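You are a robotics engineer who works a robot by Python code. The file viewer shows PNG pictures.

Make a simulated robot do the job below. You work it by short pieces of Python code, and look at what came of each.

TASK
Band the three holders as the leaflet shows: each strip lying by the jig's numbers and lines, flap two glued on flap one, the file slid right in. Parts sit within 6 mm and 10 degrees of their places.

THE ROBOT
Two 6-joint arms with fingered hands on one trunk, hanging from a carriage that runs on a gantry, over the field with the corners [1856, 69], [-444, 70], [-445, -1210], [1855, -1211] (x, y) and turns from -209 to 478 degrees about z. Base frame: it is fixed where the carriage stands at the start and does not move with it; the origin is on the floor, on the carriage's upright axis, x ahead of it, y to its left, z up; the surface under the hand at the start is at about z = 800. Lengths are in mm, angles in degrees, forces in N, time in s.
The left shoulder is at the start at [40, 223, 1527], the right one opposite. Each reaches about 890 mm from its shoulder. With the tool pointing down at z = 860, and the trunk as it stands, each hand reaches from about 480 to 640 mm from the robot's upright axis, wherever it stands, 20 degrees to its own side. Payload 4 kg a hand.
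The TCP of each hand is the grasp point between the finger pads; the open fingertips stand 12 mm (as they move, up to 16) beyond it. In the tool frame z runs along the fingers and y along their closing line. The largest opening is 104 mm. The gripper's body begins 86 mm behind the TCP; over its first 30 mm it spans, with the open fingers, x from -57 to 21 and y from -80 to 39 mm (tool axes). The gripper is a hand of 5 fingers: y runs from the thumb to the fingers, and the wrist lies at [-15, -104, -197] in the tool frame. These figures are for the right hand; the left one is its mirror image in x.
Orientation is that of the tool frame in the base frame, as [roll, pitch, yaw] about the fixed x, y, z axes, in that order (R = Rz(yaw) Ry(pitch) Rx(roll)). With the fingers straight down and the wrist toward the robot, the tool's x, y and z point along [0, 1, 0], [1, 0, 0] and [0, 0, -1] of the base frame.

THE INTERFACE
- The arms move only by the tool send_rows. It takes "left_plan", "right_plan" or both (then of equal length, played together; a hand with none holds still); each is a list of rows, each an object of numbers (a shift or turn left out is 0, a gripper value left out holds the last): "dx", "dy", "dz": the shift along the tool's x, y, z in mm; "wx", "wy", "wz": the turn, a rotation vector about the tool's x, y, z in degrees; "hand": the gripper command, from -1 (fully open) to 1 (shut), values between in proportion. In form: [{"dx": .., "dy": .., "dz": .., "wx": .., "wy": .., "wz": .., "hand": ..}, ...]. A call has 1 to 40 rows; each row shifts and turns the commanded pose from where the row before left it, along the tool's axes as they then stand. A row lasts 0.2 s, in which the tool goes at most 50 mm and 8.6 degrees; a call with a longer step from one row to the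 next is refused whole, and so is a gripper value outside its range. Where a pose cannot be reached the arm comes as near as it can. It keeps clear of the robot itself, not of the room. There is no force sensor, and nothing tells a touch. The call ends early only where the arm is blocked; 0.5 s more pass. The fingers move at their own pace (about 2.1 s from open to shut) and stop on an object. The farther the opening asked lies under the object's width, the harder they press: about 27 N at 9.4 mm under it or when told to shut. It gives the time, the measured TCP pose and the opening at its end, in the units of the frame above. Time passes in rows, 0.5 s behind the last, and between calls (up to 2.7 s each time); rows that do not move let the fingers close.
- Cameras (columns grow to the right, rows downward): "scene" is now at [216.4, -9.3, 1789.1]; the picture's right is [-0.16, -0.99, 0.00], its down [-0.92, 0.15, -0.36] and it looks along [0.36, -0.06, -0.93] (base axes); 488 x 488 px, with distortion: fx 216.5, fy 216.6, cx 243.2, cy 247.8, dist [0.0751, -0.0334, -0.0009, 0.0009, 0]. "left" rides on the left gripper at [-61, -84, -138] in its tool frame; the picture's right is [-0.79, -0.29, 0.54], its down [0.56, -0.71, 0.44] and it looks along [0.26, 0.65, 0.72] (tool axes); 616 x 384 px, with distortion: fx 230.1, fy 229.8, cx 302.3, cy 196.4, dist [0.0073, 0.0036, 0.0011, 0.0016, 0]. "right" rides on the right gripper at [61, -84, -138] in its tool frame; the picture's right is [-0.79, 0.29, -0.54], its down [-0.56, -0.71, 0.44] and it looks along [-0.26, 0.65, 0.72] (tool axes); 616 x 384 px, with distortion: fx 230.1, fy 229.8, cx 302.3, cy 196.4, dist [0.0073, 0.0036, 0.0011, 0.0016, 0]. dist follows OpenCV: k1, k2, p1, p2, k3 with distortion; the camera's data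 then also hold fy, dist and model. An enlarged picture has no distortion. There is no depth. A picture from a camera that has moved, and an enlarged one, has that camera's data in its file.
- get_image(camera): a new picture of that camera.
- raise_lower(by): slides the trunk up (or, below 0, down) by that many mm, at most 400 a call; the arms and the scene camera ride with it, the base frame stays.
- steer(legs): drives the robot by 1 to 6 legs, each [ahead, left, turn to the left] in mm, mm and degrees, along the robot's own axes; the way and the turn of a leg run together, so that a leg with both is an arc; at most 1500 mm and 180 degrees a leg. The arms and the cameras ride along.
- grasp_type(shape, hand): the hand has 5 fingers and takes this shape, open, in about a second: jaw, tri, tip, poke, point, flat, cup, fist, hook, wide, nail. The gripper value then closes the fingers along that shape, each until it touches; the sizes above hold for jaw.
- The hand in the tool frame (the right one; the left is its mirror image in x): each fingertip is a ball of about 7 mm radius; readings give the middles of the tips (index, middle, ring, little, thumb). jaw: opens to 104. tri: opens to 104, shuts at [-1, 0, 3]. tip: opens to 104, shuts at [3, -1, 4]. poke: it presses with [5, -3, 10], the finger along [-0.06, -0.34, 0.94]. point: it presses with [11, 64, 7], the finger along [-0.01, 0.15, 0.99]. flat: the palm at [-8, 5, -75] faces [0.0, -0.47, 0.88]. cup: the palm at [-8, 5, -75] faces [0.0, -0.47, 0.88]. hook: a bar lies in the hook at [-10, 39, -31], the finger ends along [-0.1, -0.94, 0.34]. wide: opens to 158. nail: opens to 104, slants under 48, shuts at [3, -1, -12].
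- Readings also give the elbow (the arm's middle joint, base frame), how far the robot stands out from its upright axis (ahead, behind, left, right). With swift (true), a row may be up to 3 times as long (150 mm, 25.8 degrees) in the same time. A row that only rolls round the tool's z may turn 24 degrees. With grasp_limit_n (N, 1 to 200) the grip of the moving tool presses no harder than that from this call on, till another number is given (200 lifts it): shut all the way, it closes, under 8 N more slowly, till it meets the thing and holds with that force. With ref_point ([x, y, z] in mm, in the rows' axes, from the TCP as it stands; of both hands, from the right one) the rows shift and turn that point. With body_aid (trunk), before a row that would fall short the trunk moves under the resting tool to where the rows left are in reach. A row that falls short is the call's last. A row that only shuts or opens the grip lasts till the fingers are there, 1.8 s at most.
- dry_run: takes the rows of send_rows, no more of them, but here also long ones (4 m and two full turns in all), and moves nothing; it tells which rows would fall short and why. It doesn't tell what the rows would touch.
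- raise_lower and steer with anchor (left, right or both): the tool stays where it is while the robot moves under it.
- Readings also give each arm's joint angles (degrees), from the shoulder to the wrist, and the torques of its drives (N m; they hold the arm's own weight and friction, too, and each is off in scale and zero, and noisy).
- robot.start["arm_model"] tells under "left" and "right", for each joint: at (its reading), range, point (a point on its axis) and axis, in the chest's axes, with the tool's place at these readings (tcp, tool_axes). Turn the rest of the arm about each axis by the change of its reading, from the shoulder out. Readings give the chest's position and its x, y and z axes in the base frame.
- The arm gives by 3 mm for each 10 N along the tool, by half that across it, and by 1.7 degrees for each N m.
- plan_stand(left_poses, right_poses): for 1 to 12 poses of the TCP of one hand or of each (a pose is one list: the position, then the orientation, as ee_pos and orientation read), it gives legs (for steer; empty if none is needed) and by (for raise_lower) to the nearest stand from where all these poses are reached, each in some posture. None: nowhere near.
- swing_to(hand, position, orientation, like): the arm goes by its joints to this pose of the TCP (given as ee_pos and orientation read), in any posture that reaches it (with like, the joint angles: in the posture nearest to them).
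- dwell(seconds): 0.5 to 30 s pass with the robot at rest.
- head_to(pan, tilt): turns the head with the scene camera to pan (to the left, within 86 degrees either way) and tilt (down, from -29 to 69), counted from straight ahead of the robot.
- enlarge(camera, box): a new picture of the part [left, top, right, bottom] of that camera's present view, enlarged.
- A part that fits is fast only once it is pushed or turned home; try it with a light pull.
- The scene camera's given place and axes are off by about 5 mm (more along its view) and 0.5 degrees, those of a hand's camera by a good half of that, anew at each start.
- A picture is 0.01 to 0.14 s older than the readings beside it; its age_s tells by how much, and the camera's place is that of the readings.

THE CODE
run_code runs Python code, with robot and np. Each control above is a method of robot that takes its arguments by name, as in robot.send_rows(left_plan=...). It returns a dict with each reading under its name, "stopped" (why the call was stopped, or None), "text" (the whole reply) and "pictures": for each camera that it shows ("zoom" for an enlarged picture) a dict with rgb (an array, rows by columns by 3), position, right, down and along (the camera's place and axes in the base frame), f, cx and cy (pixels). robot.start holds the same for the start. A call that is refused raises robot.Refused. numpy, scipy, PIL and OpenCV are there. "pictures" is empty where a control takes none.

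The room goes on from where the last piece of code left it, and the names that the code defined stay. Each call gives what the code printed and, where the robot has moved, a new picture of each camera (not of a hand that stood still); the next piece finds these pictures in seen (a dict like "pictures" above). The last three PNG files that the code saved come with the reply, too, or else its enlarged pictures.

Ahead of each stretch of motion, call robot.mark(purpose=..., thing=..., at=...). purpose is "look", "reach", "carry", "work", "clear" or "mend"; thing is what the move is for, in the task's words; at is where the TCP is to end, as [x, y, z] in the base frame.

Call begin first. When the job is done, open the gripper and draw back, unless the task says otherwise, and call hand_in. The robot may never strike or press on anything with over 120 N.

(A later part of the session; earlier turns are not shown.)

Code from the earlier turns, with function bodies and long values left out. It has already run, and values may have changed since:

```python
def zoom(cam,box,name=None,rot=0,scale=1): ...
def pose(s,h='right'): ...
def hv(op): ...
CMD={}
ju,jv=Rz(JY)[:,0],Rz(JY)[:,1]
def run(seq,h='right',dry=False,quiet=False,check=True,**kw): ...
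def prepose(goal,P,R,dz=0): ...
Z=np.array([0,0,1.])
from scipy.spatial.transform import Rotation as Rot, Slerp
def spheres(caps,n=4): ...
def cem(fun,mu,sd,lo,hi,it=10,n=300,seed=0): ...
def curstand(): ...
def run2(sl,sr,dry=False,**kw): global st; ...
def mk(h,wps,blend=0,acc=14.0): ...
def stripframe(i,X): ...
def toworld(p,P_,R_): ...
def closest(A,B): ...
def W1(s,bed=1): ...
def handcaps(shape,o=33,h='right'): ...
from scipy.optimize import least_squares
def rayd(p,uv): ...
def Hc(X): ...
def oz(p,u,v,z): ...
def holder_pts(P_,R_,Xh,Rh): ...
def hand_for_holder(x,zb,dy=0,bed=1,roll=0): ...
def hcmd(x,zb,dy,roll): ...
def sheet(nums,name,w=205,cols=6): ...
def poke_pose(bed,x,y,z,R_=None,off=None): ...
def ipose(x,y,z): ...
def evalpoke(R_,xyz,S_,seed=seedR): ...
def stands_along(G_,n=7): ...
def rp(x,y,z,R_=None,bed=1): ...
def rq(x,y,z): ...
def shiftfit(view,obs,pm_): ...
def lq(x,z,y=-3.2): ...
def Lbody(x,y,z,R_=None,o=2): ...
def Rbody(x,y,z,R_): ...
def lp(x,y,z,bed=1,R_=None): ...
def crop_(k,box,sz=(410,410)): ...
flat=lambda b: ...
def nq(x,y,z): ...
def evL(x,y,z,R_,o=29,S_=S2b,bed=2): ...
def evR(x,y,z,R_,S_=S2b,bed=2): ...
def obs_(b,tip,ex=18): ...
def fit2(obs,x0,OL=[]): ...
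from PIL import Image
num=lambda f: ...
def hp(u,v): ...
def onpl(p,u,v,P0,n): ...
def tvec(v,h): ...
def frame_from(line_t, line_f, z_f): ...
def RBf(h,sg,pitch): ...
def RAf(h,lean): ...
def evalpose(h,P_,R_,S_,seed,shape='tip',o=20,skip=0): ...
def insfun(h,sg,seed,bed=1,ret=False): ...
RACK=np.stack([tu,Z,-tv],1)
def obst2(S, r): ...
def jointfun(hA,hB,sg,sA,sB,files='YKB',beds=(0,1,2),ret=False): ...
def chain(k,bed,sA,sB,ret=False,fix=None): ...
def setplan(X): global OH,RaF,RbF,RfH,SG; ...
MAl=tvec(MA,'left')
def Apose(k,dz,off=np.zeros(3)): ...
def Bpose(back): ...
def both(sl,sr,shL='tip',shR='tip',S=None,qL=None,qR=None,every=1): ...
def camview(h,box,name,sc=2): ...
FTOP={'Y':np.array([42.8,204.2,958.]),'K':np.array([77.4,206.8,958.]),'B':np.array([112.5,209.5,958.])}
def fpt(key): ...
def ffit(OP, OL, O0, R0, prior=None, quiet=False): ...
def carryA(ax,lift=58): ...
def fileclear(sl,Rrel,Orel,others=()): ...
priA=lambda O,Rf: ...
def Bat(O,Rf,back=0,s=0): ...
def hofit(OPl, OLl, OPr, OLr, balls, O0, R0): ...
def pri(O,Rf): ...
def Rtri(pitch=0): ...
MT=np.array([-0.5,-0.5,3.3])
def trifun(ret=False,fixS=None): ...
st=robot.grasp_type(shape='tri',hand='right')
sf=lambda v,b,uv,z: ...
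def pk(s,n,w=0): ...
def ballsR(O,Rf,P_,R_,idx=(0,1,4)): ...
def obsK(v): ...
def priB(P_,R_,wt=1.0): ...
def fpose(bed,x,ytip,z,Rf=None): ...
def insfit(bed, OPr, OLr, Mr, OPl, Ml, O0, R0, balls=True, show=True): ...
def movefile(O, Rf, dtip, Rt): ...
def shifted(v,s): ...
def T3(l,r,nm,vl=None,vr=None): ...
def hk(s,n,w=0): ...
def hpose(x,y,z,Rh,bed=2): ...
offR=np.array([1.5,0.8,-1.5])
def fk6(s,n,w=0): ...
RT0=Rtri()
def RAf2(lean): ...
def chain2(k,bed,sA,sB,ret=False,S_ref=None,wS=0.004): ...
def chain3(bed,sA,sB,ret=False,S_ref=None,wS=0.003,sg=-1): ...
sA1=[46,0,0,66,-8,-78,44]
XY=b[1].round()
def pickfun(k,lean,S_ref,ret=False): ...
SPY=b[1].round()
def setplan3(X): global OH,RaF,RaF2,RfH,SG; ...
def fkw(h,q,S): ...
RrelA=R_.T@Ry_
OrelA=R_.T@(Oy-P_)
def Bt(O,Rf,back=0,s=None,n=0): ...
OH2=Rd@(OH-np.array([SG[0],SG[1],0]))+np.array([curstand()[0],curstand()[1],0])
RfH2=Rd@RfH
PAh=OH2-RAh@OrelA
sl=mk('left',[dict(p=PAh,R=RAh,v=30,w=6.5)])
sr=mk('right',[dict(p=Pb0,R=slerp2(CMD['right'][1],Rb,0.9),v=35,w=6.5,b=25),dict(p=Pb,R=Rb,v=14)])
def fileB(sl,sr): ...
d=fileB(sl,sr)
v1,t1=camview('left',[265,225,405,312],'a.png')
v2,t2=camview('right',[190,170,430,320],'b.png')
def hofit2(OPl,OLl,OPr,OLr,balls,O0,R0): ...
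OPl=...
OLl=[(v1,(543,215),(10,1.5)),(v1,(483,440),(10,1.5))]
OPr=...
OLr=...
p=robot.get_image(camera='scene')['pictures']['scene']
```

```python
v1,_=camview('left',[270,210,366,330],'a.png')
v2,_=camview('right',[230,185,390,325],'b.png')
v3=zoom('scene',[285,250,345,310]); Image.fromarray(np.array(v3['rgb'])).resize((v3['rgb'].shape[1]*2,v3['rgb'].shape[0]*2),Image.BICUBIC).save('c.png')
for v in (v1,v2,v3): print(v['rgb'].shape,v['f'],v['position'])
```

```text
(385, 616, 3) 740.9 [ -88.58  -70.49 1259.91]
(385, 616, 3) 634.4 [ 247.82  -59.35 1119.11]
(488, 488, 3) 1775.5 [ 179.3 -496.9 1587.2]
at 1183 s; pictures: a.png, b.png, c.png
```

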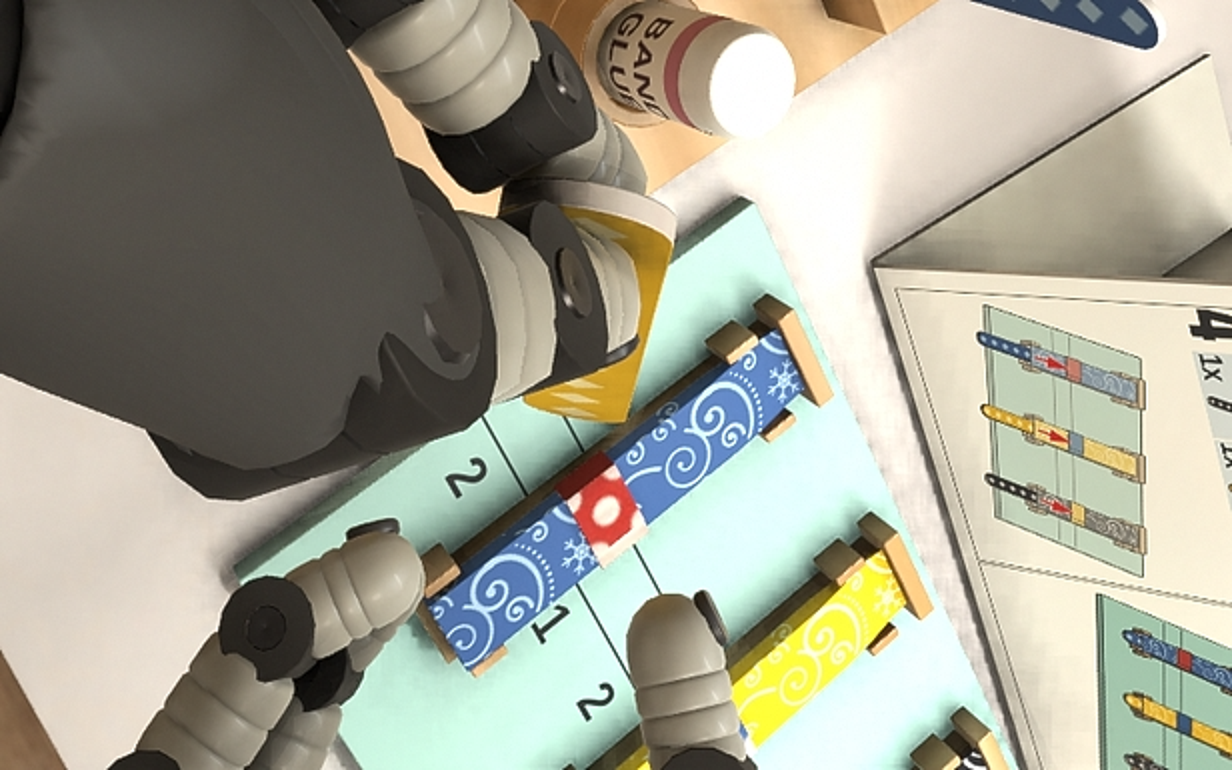

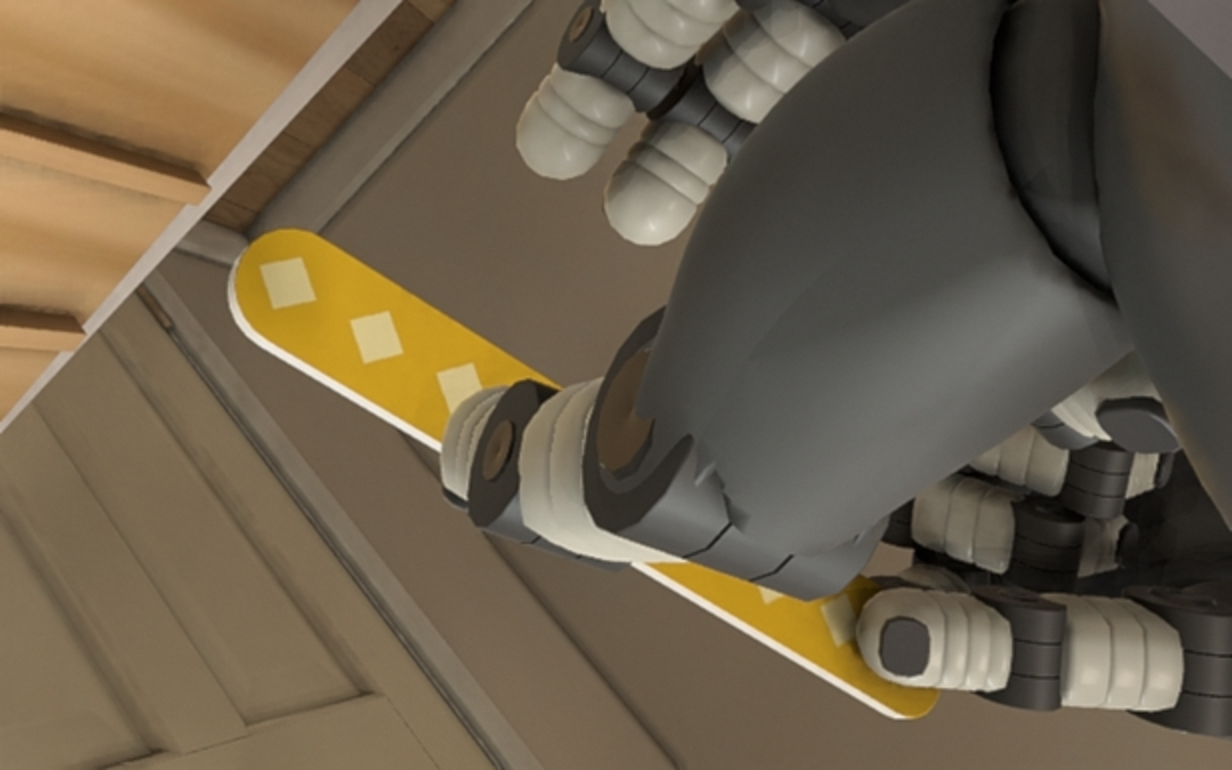

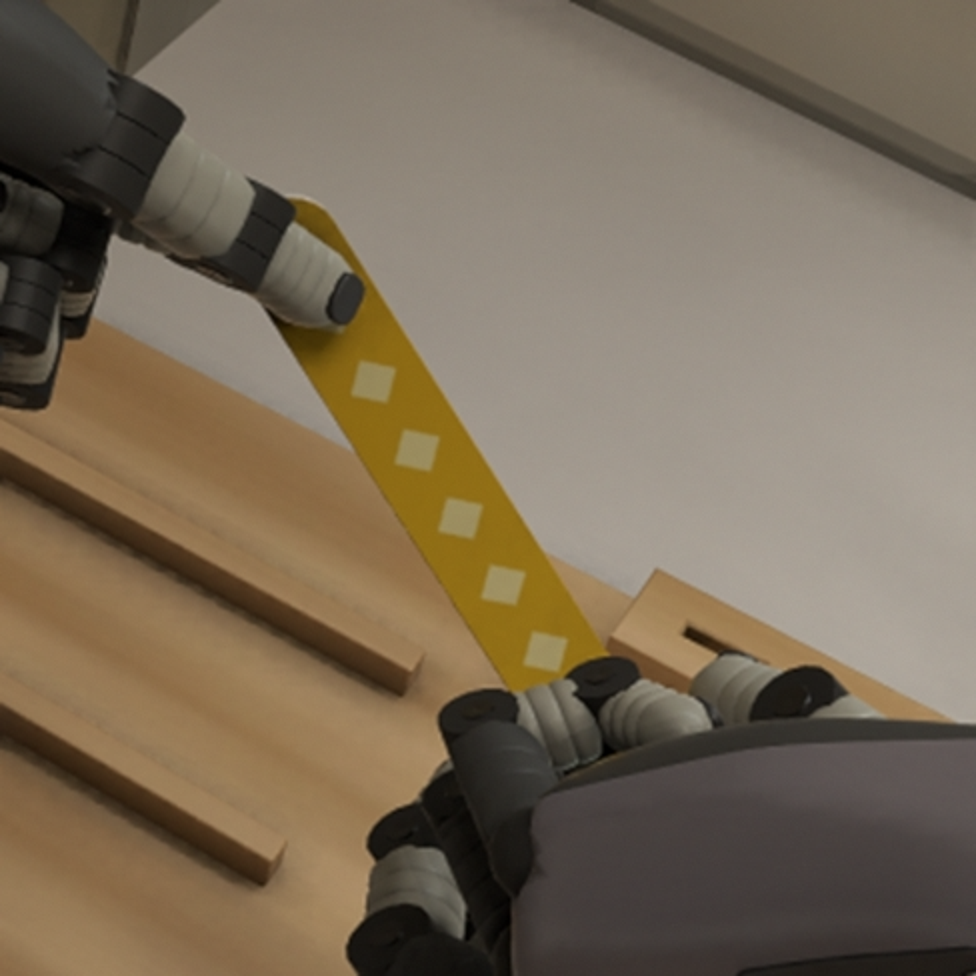

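```python
oldL=(OPl,OLl)
OPr=[(v2,uv,k) for uv,k in [((288,282),'D9'),((260,264),'D9b'),((302,257),'D9l'),((317,300),'D9t'),((274,309),'D9r'),((377,337),'D8'),((350,319),'D8b'),((391,311),'D8l'),((403,353),'D8t'),((363,364),'D8r'),((437,371),'D7b'),((474,362),'D7l'),((820,606),'D2b'),((836,645),'D2r'),((765,602),'D3r')]]
OLr=[(v2,uv,k) for uv,k in [((330,241),(-10,1.5)),((550,382),(-10,1.5)),((300,359),(10,1.5)),((435,439),(10,1.5)),((660,570),(10,1.5)),((880,701),(10,1.5))]]
O1,R1=ffit(OPr,OLr,OH2,RfH2)
PL_,RL_=pose(st,'left'); PR_,RR_=pose(st,'right')
print('left balls in file frame',[(R1.T@(PL_+RL_@np.array(st['left_fingertips'][i])-O1)).round(1) for i in (0,4)])
print('right balls',ballsR(O1,R1,PR_,RR_))
print('rot err',np.degrees(Rot.from_matrix(R1.T@RR_@RT0.T).as_rotvec()))
O2,R2=ffit(OPr+oldL[0],OLr+oldL[1],O1,R1)
print('right balls',ballsR(O2,R2,PR_,RR_))
def pj(v,X):
    d=np.array(X)-v['position']; z=d@v['along']; return (round(2*(v['cx']+v['f']*(d@v['right'])/z)),round(2*(v['cy']+v['f']*(d@v['down'])/z)))
for k in ['D9','D9l','D9r','D8','D7','D1','D1r']: print(k,pj(v1,O1+R1@fpt(k)))
for i in (0,1,4): print('ball',i,pj(v1,PR_+RR_@np.array(st['right_fingertips'][i])),pj(v2,PR_+RR_@np.array(st['right_fingertips'][i])),pj(v3,PR_+RR_@np.array(st['right_fingertips'][i])))
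for k in ['D3','D5','D7']: print(k,pj(v3,O1+R1@fpt(k)))
```

```text
dO (file frame) [0.3 4.5 1.6] drot (w,a,n) [-0.1 -2.7  0.1] rms 0.16 max 0.43
left balls in file frame [array([  1.4, 118.5,  -6.4]), array([  2.1, 118.5,   5.3])]
right balls [[-25.6  12.2  37.6]
 [-24.3  30.1  37.2]
 [ 24.3  20.   35.8]]
rot err [-0.13  2.41 -0.09]
dO (file frame) [-0.8  0.5 -1.7] drot (w,a,n) [ 0.6  1.7 -0.3] rms 0.28 max 1.19
right balls [[-26.   12.   38.4]
 [-24.9  29.9  37.9]
 [ 23.9  20.1  38. ]]
D9 (573, 423)
D9l (547, 417)
D9r (598, 429)
D8 (573, 409)
D7 (573, 393)
D1 (577, 238)
D1r (622, 248)
ball 0 (379, 589) (557, 130) (548, 869)
ball 1 (374, 583) (645, 199) (505, 792)
ball 4 (677, 653) (491, 450) (769, 700)
D3 (402, 382)
D5 (491, 517)
D7 (577, 650)
at 1183 s; pictures: none, as the robot has not moved
```

```python
offm=pose(st,'right')[0]-CMD['right'][0]; dRm=pose(st,'right')[1]@CMD['right'][1].T
print(offm, np.degrees(Rot.from_matrix(dRm).as_rotvec()))
Pt,Rt_=Bt(O1,R1,0,s=22,n=-1.2); Pm,_=Bt(O1,R1,15,s=22,n=-1.2)
Rc=dRm.T@Rt_
seq=mk('right',[dict(p=Pm-offm,R=Rc,g=hv(30),v=14),dict(p=Pt-offm,R=Rc,g=hv(28),v=8)],blend=5,acc=6)
_=both([],seq,'tip','tri',every=3)
robot.mark(purpose='reach',thing='yellow file',at=Pt.round().tolist())
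run(seq,'right')
v1,_=camview('left',[290,225,350,285],'a.png')
v2,_=camview('right',[230,185,390,325],'b.png')
print(st['right_fingertips'],st['right_opening'])
```

```text
[-0.35 -1.3  -0.63] [ 0.08 -0.14 -0.32]
0 cl 76.1 q 11 14 [ 63. -13.  55.  18. -87.  94.] [  46.  -12.   81.   29.  -93. -145.] ob 211.0 154.0
3 cl 54.6 q 11 13 [ 63. -13.  55.  18. -87.  94.] [  48.  -13.   74.   28.  -87. -147.] ob 211.0 134.0
4 cl 51.3 q 11 13 [ 63. -13.  55.  18. -87.  94.] [  49.  -13.   72.   28.  -86. -147.] ob 211.0 131.0
stopped: None | t 1184.2 | pos [55.5, -11.9, 1044.8] ori [-126.6, 48.3, 11.6] open 27.6 tri
   q [48.5, -12.8, 0.0, 72.3, 27.7, -85.8, -146.8] chest [303.2, -708.0, 1288.4] tips [[7.5, 21.4, 3.9], [-10.6, 21.7, 4.4], [-25.4, -7.2, -55.4], [-41.8, -10.4, -61.7], [0.4, -23.6, 2.9]]
   rows 5 meas-cmd [-1.23  0.28  0.47] rot [ 0.02  0.14 -0.06]
[[7.5, 21.4, 3.9], [-10.6, 21.7, 4.4], [-25.4, -7.2, -55.4], [-41.8, -10.4, -61.7], [0.4, -23.6, 2.9]] 27.6
at 1184 s; pictures: scene, right, a.png, b.png
```

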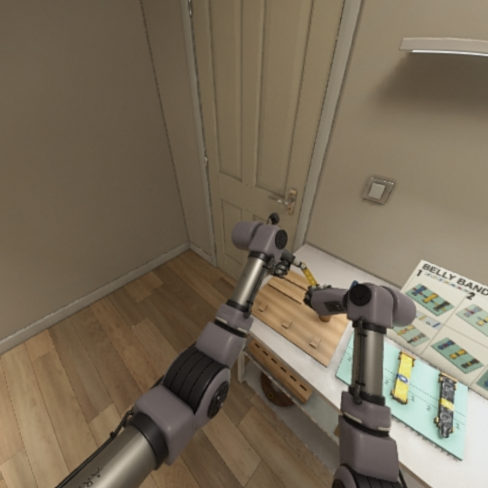

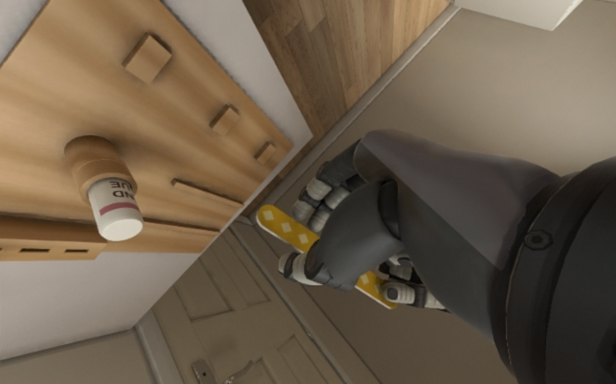

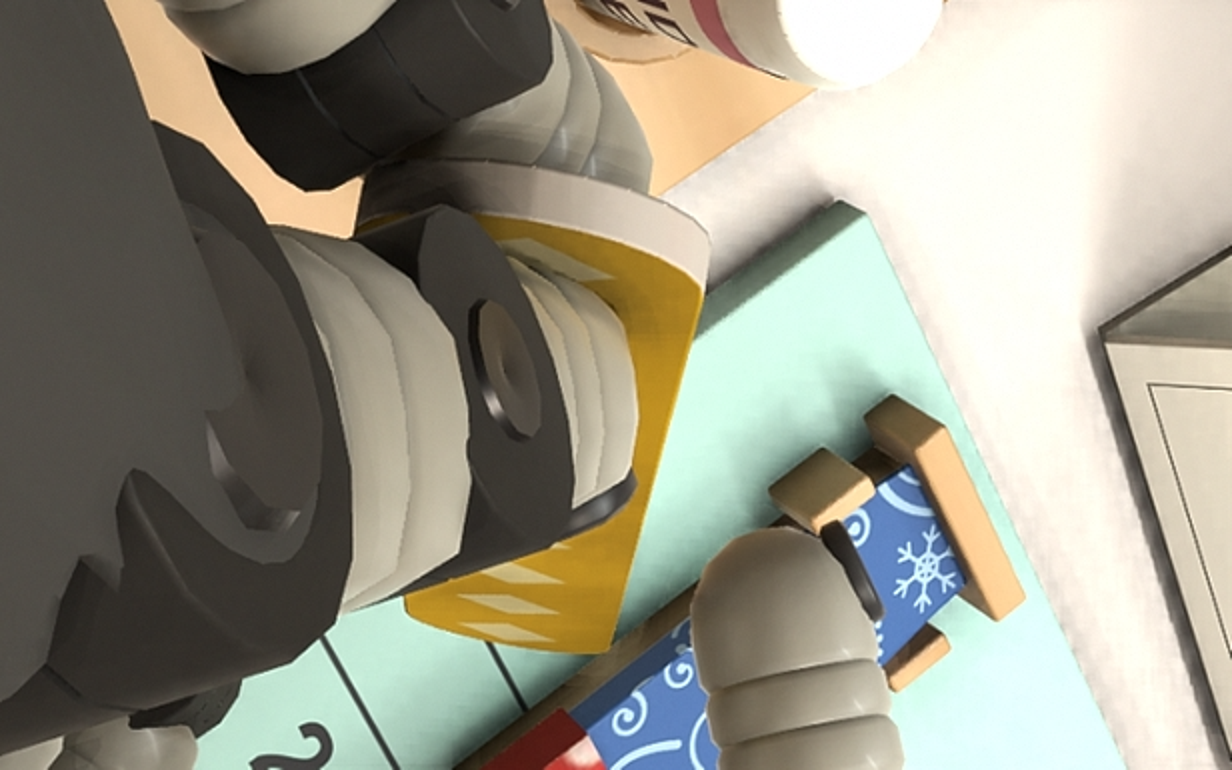

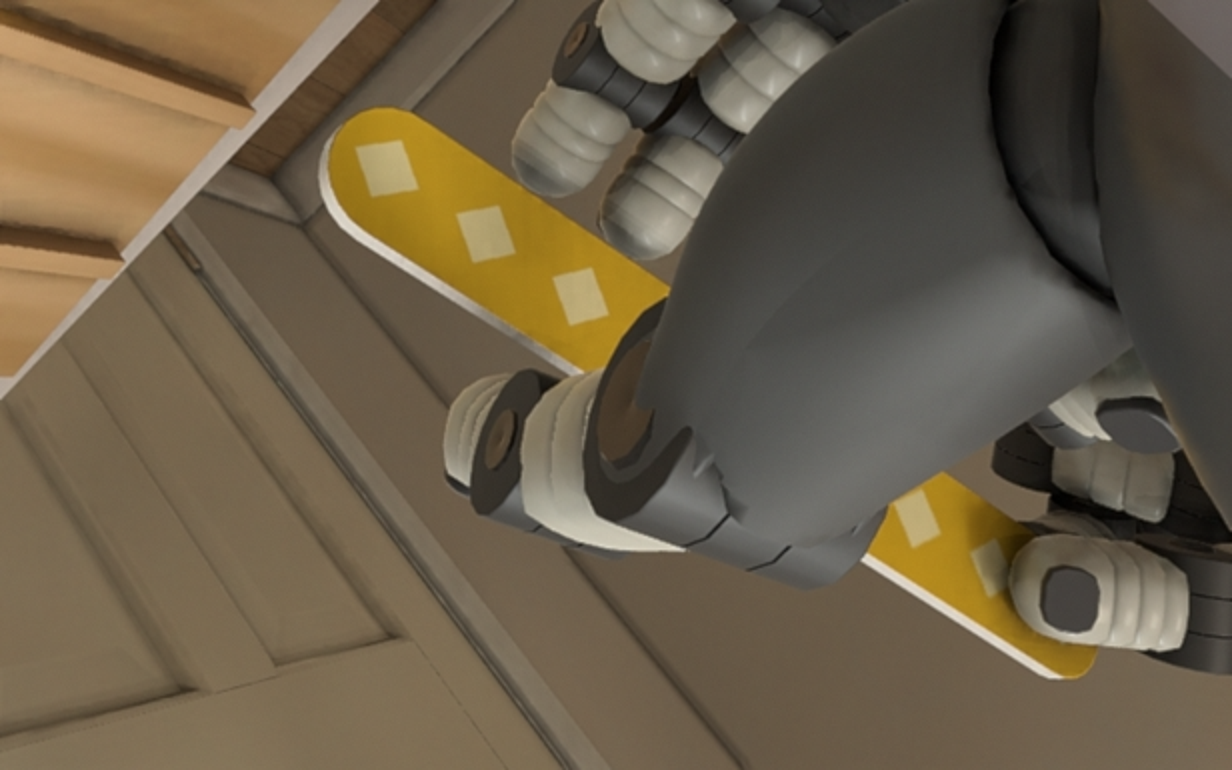

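```python
OPr=[(v2,uv,k) for uv,k in [((387,168),'D9'),((355,147),'D9b'),((402,139),'D9l'),((418,189),'D9t'),((371,197),'D9r'),((486,234),'D8'),((456,213),'D8b'),((499,205),'D8l'),((515,254),'D8t'),((471,264),'D8r'),((581,296),'D7'),((552,277),'D7b'),((593,267),'D7l'),((609,315),'D7t'),((567,326),'D7r'),((921,487),'D3l'),((941,533),'D3t'),((913,548),'D3r'),((970,553),'D2b'),((990,598),'D2r'),((996,538),'D2l')]]
OLr=[(v2,uv,k) for uv,k in [((440,133),(-10,1.5)),((665,284),(-10,1.5)),((960,484),(-10,1.5)),((400,252),(10,1.5)),((580,368),(10,1.5)),((875,556),(10,1.5)),((1040,662),(10,1.5))]]
O3,R3=ffit(OPr,OLr,O1,R1)
PR_,RR_=pose(st,'right'); print('right balls',ballsR(O3,R3,PR_,RR_),'rot err',np.degrees(Rot.from_matrix(R3.T@RR_@RT0.T).as_rotvec()))
OPl=[(v1,uv,k) for uv,k in [((508,632),'D9'),((467,623),'D9l'),((553,642),'D9r'),((507,603),'D8'),((456,593),'D8l'),((559,613),'D8r'),((565,584),'D7r'),((572,548),'D6r'),((614,279),'D1r'),((500,245),'D1l')]]
OLl=[(v1,(697,320),(10,1.5)),(v1,(613,630),(10,1.5))]
O4,R4,mid=hofit2(OPl,OLl,OPr,OLr,[(v1,(783,615),4)],O3,R3)
for i in (0,1,4): print('ball',i,pj(v1,PR_+RR_@np.array(st['right_fingertips'][i])),pj(v2,PR_+RR_@np.array(st['right_fingertips'][i])))
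for k in ['D9','D9l','D9r','D8','D7','D1','D1r']: print(k,pj(v1,O3+R3@fpt(k)))
```

```text
dO (file frame) [-0.1 -0.  -1.8] drot (w,a,n) [ 0.3  0.2 -0.3] rms 0.15 max 0.43
right balls [[-20.6  15.2  -1.3]
 [-21.   33.3  -1.8]
 [ 24.3  22.4  -0.3]] rot err [ 0.02 -0.    0.15]
shift [ 2.6  1.6 -5.1] rms 0.34 balls [[-20.8, 15.3, -1.7], [-21.2, 33.4, -2.1], [24.2, 22.6, -0.8]] mid [ 1.  23.4 -1.1] rot err [0.3 0.2 0.2]
ball 0 (291, 510) (550, 150)
ball 1 (276, 463) (641, 213)
ball 4 (798, 627) (492, 438)
D9 (509, 633)
D9l (458, 621)
D9r (560, 645)
D8 (511, 605)
D7 (513, 574)
D1 (531, 267)
D1r (620, 287)
at 1184 s; pictures: none, as the robot has not moved
```

```python
c,cR=CMD['right']; p1=c+R3@np.array([-0.9,0,-0.2])
robot.mark(purpose='reach',thing='yellow file',at=p1.round().tolist())
seq=[(p1,cR,hv(24.5)),(p1,cR,hv(21.3)),(p1,cR,hv(18)),(p1,cR,hv(14.5))]
run(seq,'right')
v1,_=camview('left',[290,225,350,285],'a.png')
v2,_=camview('right',[230,185,390,325],'b.png')
print(st['right_fingertips'],st['right_opening'],st['left_fingertips'])
```

```text
stopped: None | t 1186.3 | pos [56.3, -11.9, 1043.8] ori [-126.6, 48.3, 11.6] open 18.6 tri
   q [48.4, -12.8, 0.0, 72.3, 27.7, -85.7, -146.9] chest [303.3, -708.0, 1288.4] tips [[7.1, 16.4, 4.5], [-10.2, 16.0, 3.9], [-25.7, -7.5, -60.2], [-41.6, -8.8, -65.6], [-0.6, -15.2, 3.1]]
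   rows 4 meas-cmd [0.11 0.77 0.03] rot [ 0.02  0.14 -0.06]
[[7.1, 16.4, 4.5], [-10.2, 16.0, 3.9], [-25.7, -7.5, -60.2], [-41.6, -8.8, -65.6], [-0.6, -15.2, 3.1]] 18.6 [[-6.4, 2.3, 3.8], [9.3, -3.1, -59.1], [26.3, -4.0, -66.5], [41.9, -6.3, -70.2], [0.9, -9.8, 2.9]]
at 1186 s; pictures: scene, right, a.png, b.png
```

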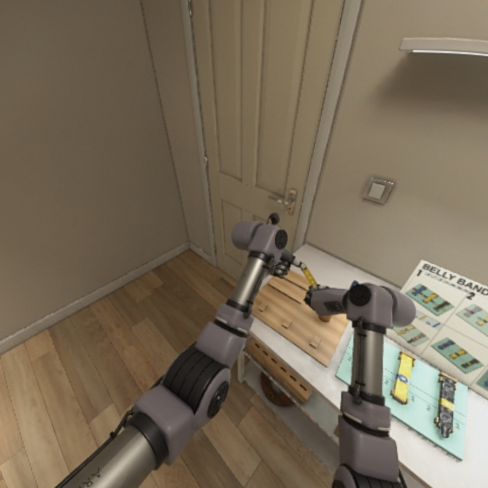

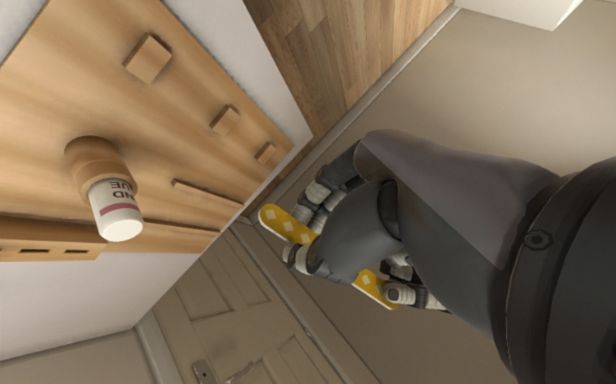

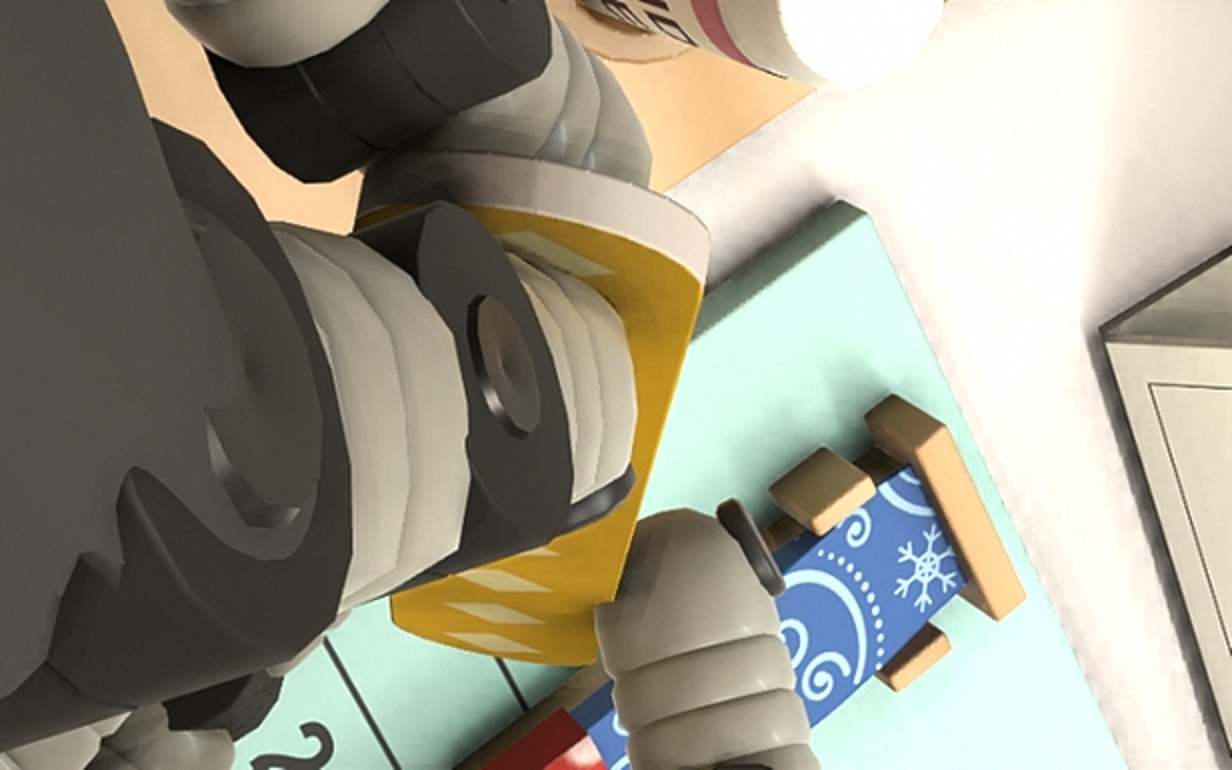

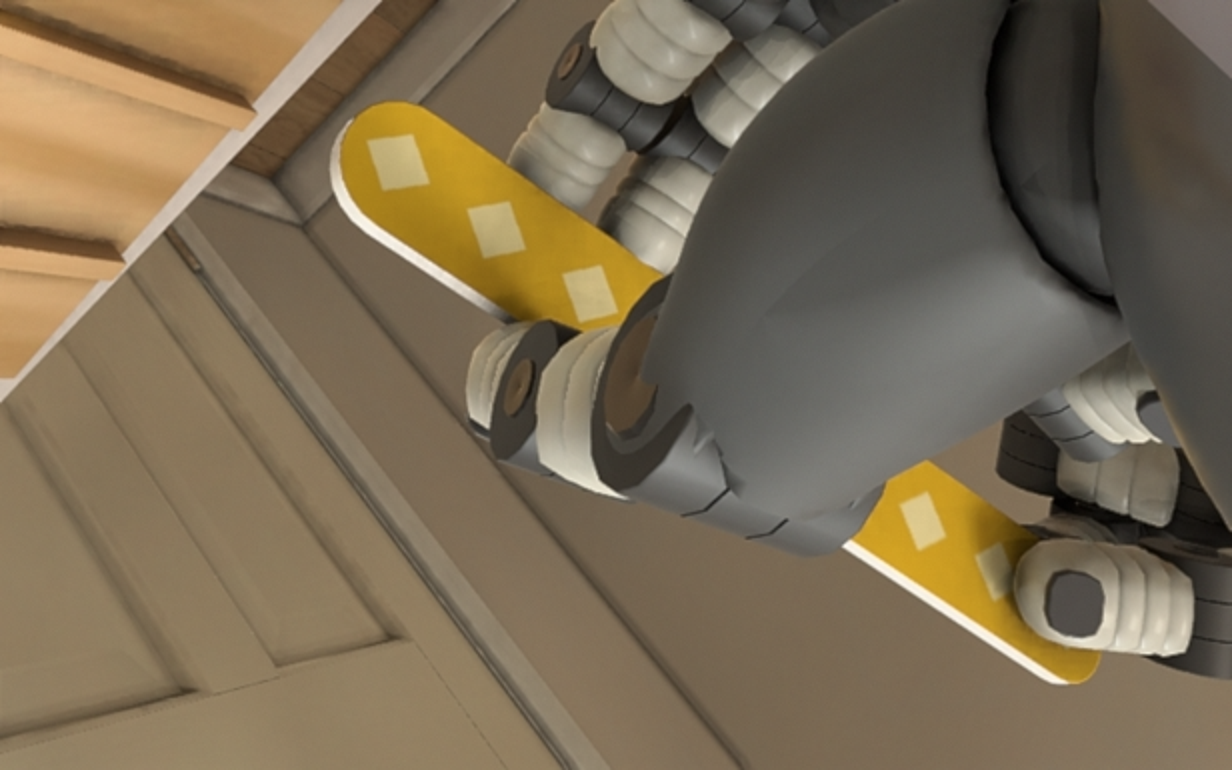

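```python
c,cR=CMD['left']
robot.mark(purpose='clear',thing='yellow file',at=c.round().tolist())
run([(c,cR,hv(4)),(c,cR,hv(8)),(c,cR,hv(12))],'left')
v1,_=camview('left',[290,225,350,285],'a.png')
v2,_=camview('right',[230,185,390,325],'b.png')
print(st['right_fingertips'],st['right_opening'],st['left_fingertips'],st['left_opening'])
```

```text
stopped: None | t 1189.1 | pos [-12.7, -24.8, 1111.4] ori [-115.9, 29.7, -69.8] open 12.2 tip
   q [63.4, -12.8, 0.0, 54.2, 18.0, -86.5, 93.5] chest [303.3, -708.0, 1288.4] tips [[-7.3, 11.6, 3.9], [10.2, -3.8, -47.4], [25.7, -6.6, -54.9], [41.8, -9.0, -61.6], [1.3, -14.3, 3.4]]
   rows 3 meas-cmd [-0.54  1.45 -0.49] rot [ 0.05  0.1  -0.11]
[[6.9, 15.6, 3.1], [-10.2, 16.0, 3.9], [-26.4, -4.5, -62.8], [-43.4, -8.1, -67.8], [-1.3, -14.6, 3.1]] 19.5 [[-7.3, 11.6, 3.9], [10.2, -3.8, -47.4], [25.7, -6.6, -54.9], [41.8, -9.0, -61.6], [1.3, -14.3, 3.4]] 12.2
at 1189 s; pictures: scene, left, a.png, b.png
```

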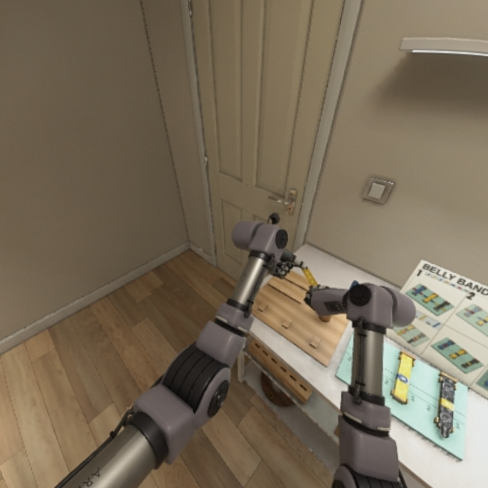

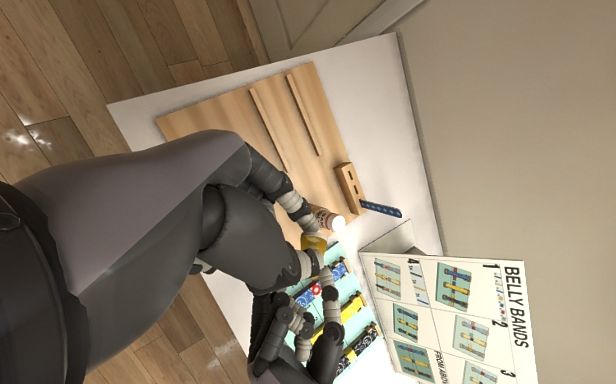

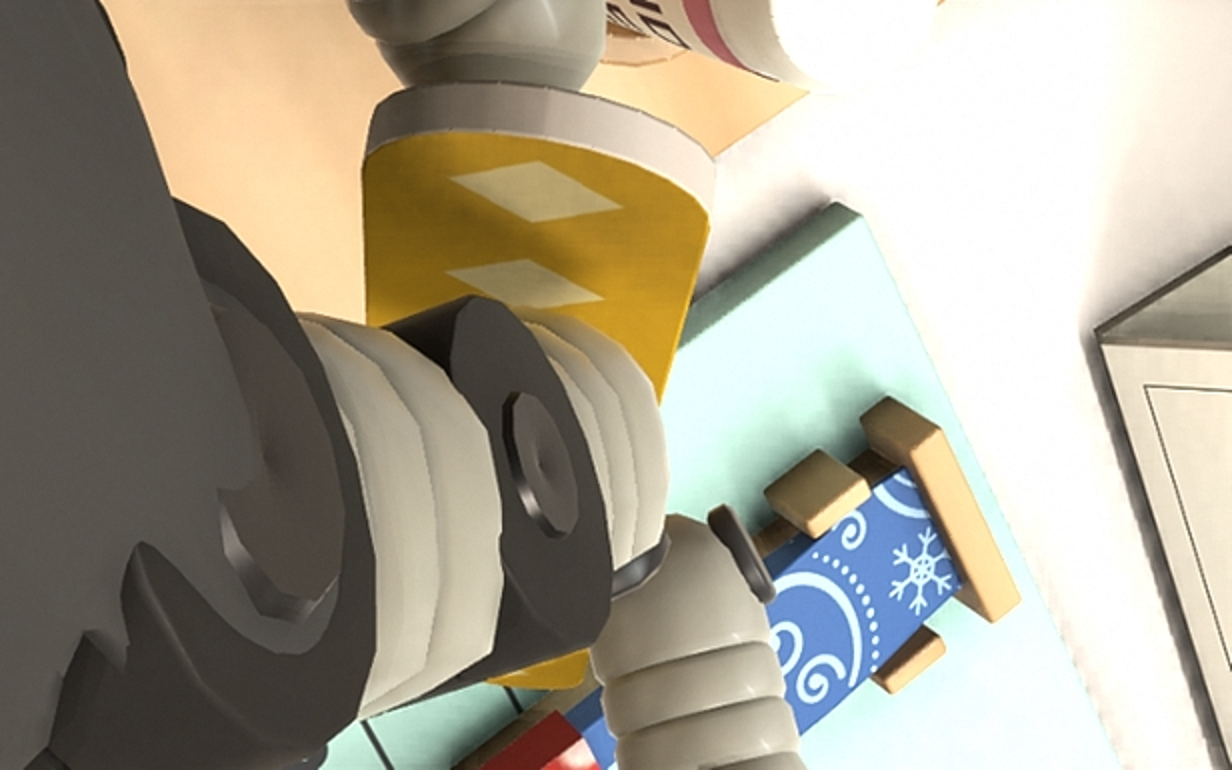

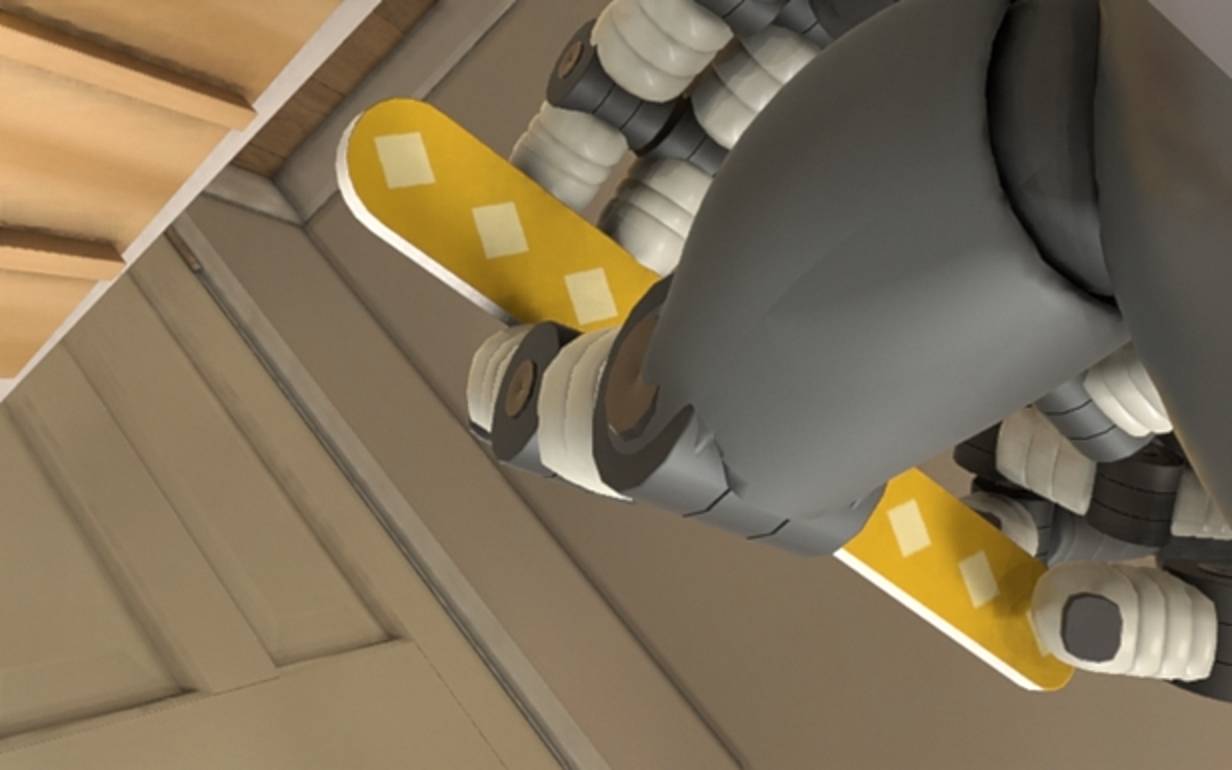

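```python
OPr=[(v2,uv,k) for uv,k in [((405,160),'D9'),((374,137),'D9b'),((420,131),'D9l'),((436,182),'D9t'),((389,189),'D9r'),((500,230),'D8'),((471,208),'D8b'),((513,201),'D8l'),((529,250),'D8t'),((486,259),'D8r'),((591,296),'D7'),((563,275),'D7b'),((603,267),'D7l'),((618,315),'D7t'),((579,325),'D7r'),((887,513),'D3b'),((914,499),'D3l'),((931,544),'D3t'),((904,558),'D3r'),((958,566),'D2b'),((984,550),'D2l'),((1000,593),'D2t'),((975,608),'D2r')]]
OLr=[(v2,uv,k) for uv,k in [((450,120),(-10,1.5)),((655,271),(-10,1.5)),((940,484),(-10,1.5)),((400,235),(10,1.5)),((500,307),(10,1.5)),((850,552),(10,1.5)),((1020,674),(10,1.5))]]
O5,R5=ffit(OPr,OLr,O3,R3)
PR_,RR_=pose(st,'right'); print('right balls',ballsR(O5,R5,PR_,RR_),'rot err',np.degrees(Rot.from_matrix(R5.T@RR_@RT0.T).as_rotvec()))
OPl=[(v1,uv,k) for uv,k in [((450,178),'D1l'),((622,207),'D1r'),((540,160),'D1t'),((533,222),'D1b'),((446,271),'D2l'),((604,297),'D2r'),((526,258),'D2t')]]
OLl=[(v1,(700,260),(10,1.5)),(v1,(664,390),(10,1.5)),(v1,(366,300),(-10,1.5)),(v1,(587,660),(10,1.5))]
O6,R6,mid=hofit2(OPl,OLl,OPr,OLr,[],O5,R5)
O7,R7=ffit(OPl,OLl,O5,R5)
PL_,RL_=pose(st,'left')
print('left balls in file frame',[(R7.T@(PL_+RL_@np.array(st['left_fingertips'][i])-O7)).round(1) for i in (0,4)])
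print('file axes',R5.round(2))
```

```text
dO (file frame) [-0.8 -0.2  2.6] drot (w,a,n) [-3.1  1.3 -0.9] rms 0.13 max 0.36
right balls [[-14.3  14.8  -2.6]
 [-15.   31.9  -2.5]
 [ 15.7  23.5  -1.5]] rot err [ 3.08 -1.35  1.09]
shift [ 0.9  0.8 -5. ] rms 0.13 balls [[-14.5, 15.0, -3.1], [-15.2, 32.1, -2.9], [15.5, 23.7, -1.7]] mid [ 1.5 22.6 -2.4] rot err [ 3.2 -1.7  1. ]
dO (file frame) [-1.3 -5.4 -1.1] drot (w,a,n) [-0.7  1.7  0.1] rms 0.03 max 0.08
left balls in file frame [array([ -2.4, 122.3, -10.6]), array([  2.6, 123.7,  16.2])]
file axes [[ 0.47 -0.67  0.57]
 [ 0.72 -0.08 -0.69]
 [ 0.51  0.73  0.45]]
at 1189 s; pictures: none, as the robot has not moved
```

```python
c,cR=CMD['left']
robot.mark(purpose='clear',thing='yellow file',at=c.round().tolist())
run([(c,cR,hv(18)),(c,cR,hv(24))],'left')
v1,_=camview('left',[290,225,350,285],'a.png')
v2,_=camview('right',[230,185,390,325],'b.png')
print(st['right_fingertips'],st['right_opening'],st['left_fingertips'],st['left_opening'])
```

```text
stopped: None | t 1190.1 | pos [-12.7, -25.0, 1111.1] ori [-115.8, 29.7, -69.5] open 23.3 tip
   q [63.4, -12.8, 0.0, 54.3, 18.0, -86.5, 93.6] chest [303.3, -708.0, 1288.4] tips [[-6.8, 17.9, 3.8], [10.2, -3.8, -47.4], [25.7, -6.6, -54.9], [41.8, -9.0, -61.6], [-0.4, -19.8, 2.7]]
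   rows 2 meas-cmd [-0.54  1.25 -0.79] rot [0.08 0.02 0.14]
[[6.9, 15.6, 3.1], [-10.2, 16.0, 3.9], [-26.4, -4.5, -62.8], [-43.4, -8.1, -67.8], [-1.3, -14.6, 3.1]] 19.5 [[-6.8, 17.9, 3.8], [10.2, -3.8, -47.4], [25.7, -6.6, -54.9], [41.8, -9.0, -61.6], [-0.4, -19.8, 2.7]] 23.3
at 1190 s; pictures: scene, left, a.png, b.png
```

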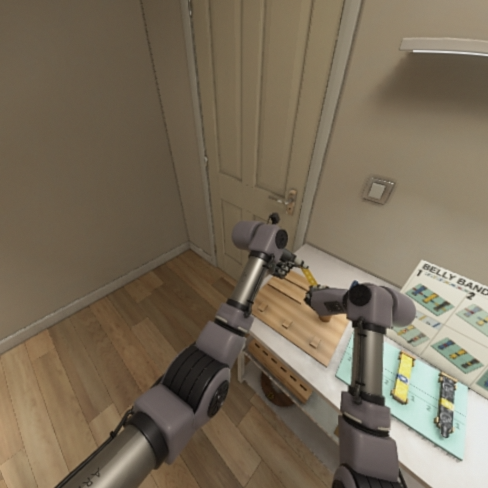

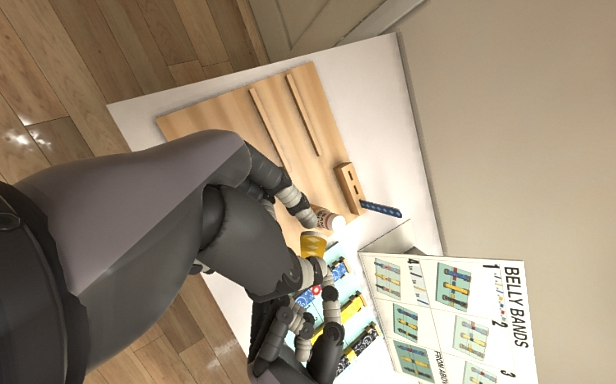

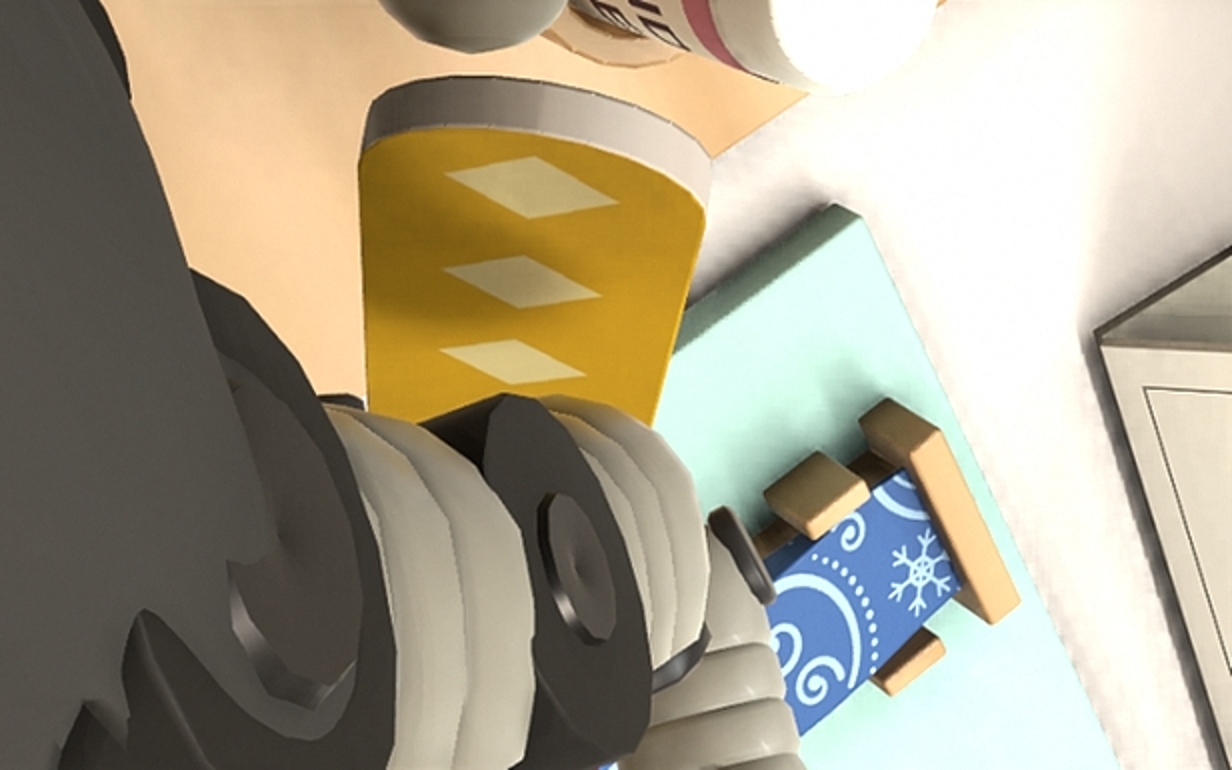

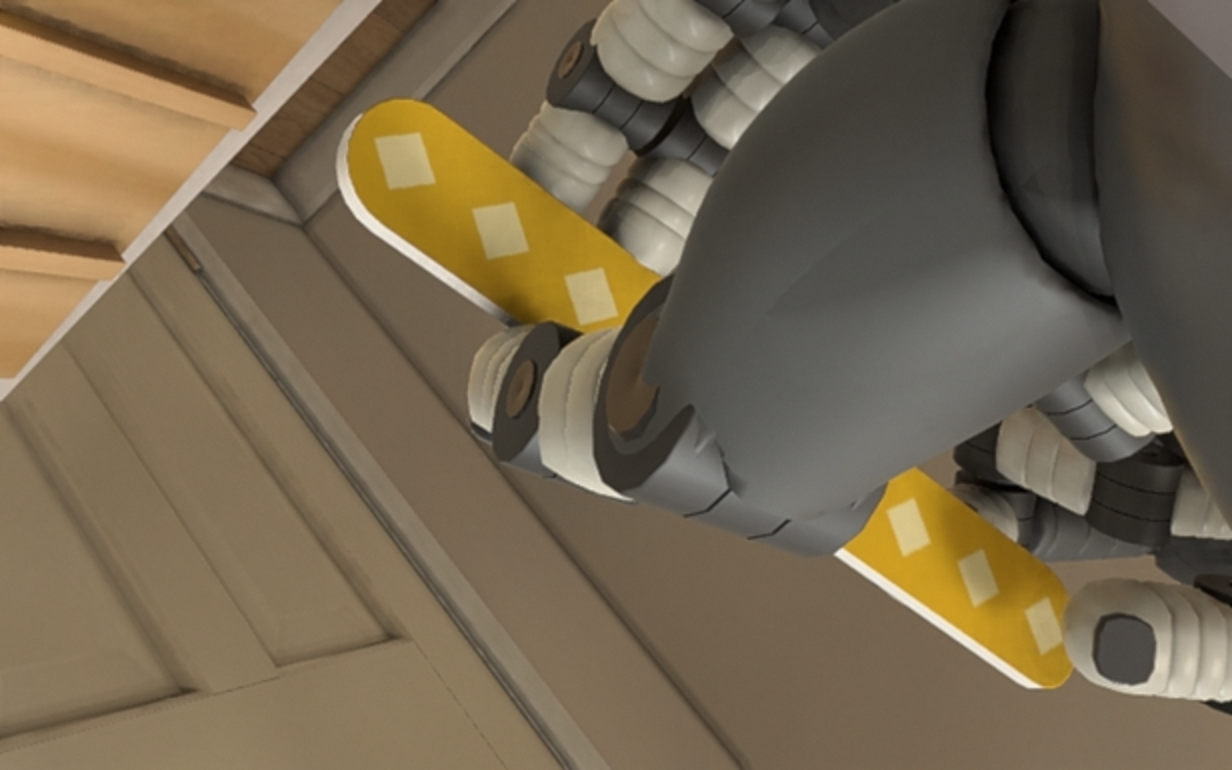

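```python
PR_,RR_=pose(st,'right')
Rm=Rot.from_matrix([R5,R6]).mean().as_matrix(); Om=(O5+O6)/2
RrelB=RR_.T@Rm; OrelB=RR_.T@(Om-PR_); print(RrelB.round(3),OrelB, 'offR',offR)
print('mouth1',W1([-0.6,-61.5,826.7],1),'left cam in strip1',stripframe(1,v1['position']),'ju',ju,'jv',jv)
Pg,Rg=fpose(1,-0.6,-61.5-16,826.9); print(Pg,Rot.from_matrix(Rg).as_euler('xyz',degrees=True))
print(curstand())
```

```text
[[ 0.02 -1.   -0.06]
 [-1.   -0.02 -0.03]
 [ 0.03  0.06 -1.  ]] [21.81  1.26 -0.16] offR [ 1.5  0.8 -1.5]
mouth1 [366.82 -16.17 826.7 ] left cam in strip1 [-459.45  -72.2  1259.05] ju [1.   0.09 0.  ] jv [-0.09  1.    0.  ]
[ 378.4  -145.5   829.47] [-178.46    3.14  -83.49]
[ 303.3 -708.   113.4 1288.4]
at 1190 s; pictures: none, as the robot has not moved
```

```python
print(SPY, XY, FTOP, MAl, sA1)
_,tv_=camview('left',[0,0,616,384],'x.png'); camL=dict(position=tv_['position'],right=tv_['right'],down=tv_['down'],along=tv_['along']); print(camL,tv_['f'],tv_['cx'],tv_['cy'])
import os; os.remove('x.png')
```

```text
[ 289. -492.  100. 1288.] [ 305. -703.  113. 1288.   29.   78.   -1. 1023.   -9.  -42.   44.] {'Y': array([ 42.82, 205.39, 956.  ]), 'K': array([ 77.4, 206.8, 958. ]), 'B': array([112. , 210.4, 955.5])} [-3.15 -0.85  3.45] [46, 0, 0, 66, -8, -78, 44]
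{'position': array([ -59.66,  -84.72, -137.9 ]), 'right': array([-0.79, -0.29,  0.54]), 'down': array([ 0.56, -0.71,  0.44]), 'along': array([0.26, 0.65, 0.72])} 231.9 304.4 197.2
at 1190 s; pictures: 4197_zoom.png
```

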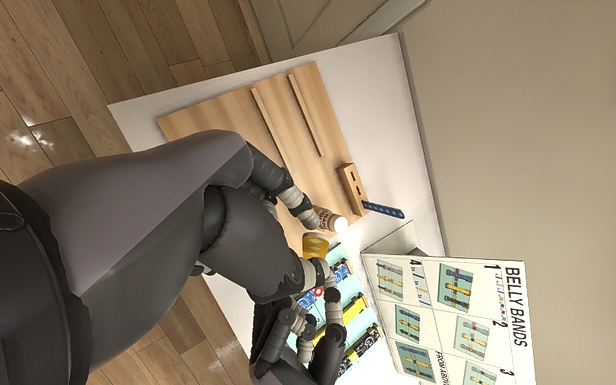

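```python
Mw=W1([-0.6,-61.5,826.7],1)
def viewL(P_,R_,X=Mw):
    q=toworld(camL,P_,R_); d=X-q['position']; z=d@q['along']; c=stripframe(1,q['position'])
    return np.array([304+232*(d@q['right'])/z,197+232*(d@q['down'])/z]).round(),c.round(),round(np.linalg.norm(d)),round(np.degrees(np.arcsin(-d[2]/np.linalg.norm(d))))
for lean in (18,24,29):
    ref=np.array([195,-713,113,1288.])
    b=cem(pickfun('B',lean,ref),[330,-490,100,1288],[40,40,8,0.01],[100,-750,70,1287.9],[500,-350,125,1288.1],it=8,n=150)
    print(lean,b); pickfun('B',lean,ref,True)(b[1][None])
    R_=RACK@RAf('left',lean)[0]; Pp,Rp=prepose(b[1],FTOP['B']+Z*50-R_@MAl,R_); print(Pp,viewL(Pp,Rp))
```

```text
18 (np.float64(8.557619835919962), array([ 271.59, -508.51,   92.7 , 1288.02]))
[[ 47. -13.  58. -10. -69.  33.  14.  72.]
 [ 51. -13.  63. -10. -78.  32.  15.  86.]
 [ 54. -13.  65. -10. -83.  32.  17.  91.]]
[-103.55  -93.37 1007.77] (array([1071.,  455.]), array([-420., -142., 1163.]), 544, 38)
24 (np.float64(8.695982302877951), array([ 262.73, -507.81,   93.78, 1288.  ]))
[[ 47. -13.  58.  -4. -69.  33.  14.  71.]
 [ 50. -13.  63.  -5. -77.  34.  15.  99.]
 [ 53. -13.  65.  -5. -82.  34.  16. 104.]]
[ -83.53  -83.6  1007.32] (array([849., 419.]), array([-416., -141., 1166.]), 542, 39)
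29 (np.float64(8.791780695629521), array([ 256.37, -506.57,   94.7 , 1288.  ]))
[[ 47. -12.  58.   1. -68.  34.  14.  70.]
 [ 50. -13.  64.   0. -77.  35.  15. 107.]
 [ 53. -13.  66.  -0. -82.  35.  16. 109.]]
[ -67.18  -76.66 1006.93] (array([735., 400.]), array([-413., -140., 1167.]), 540, 39)
at 1190 s; pictures: none, as the robot has not moved
```

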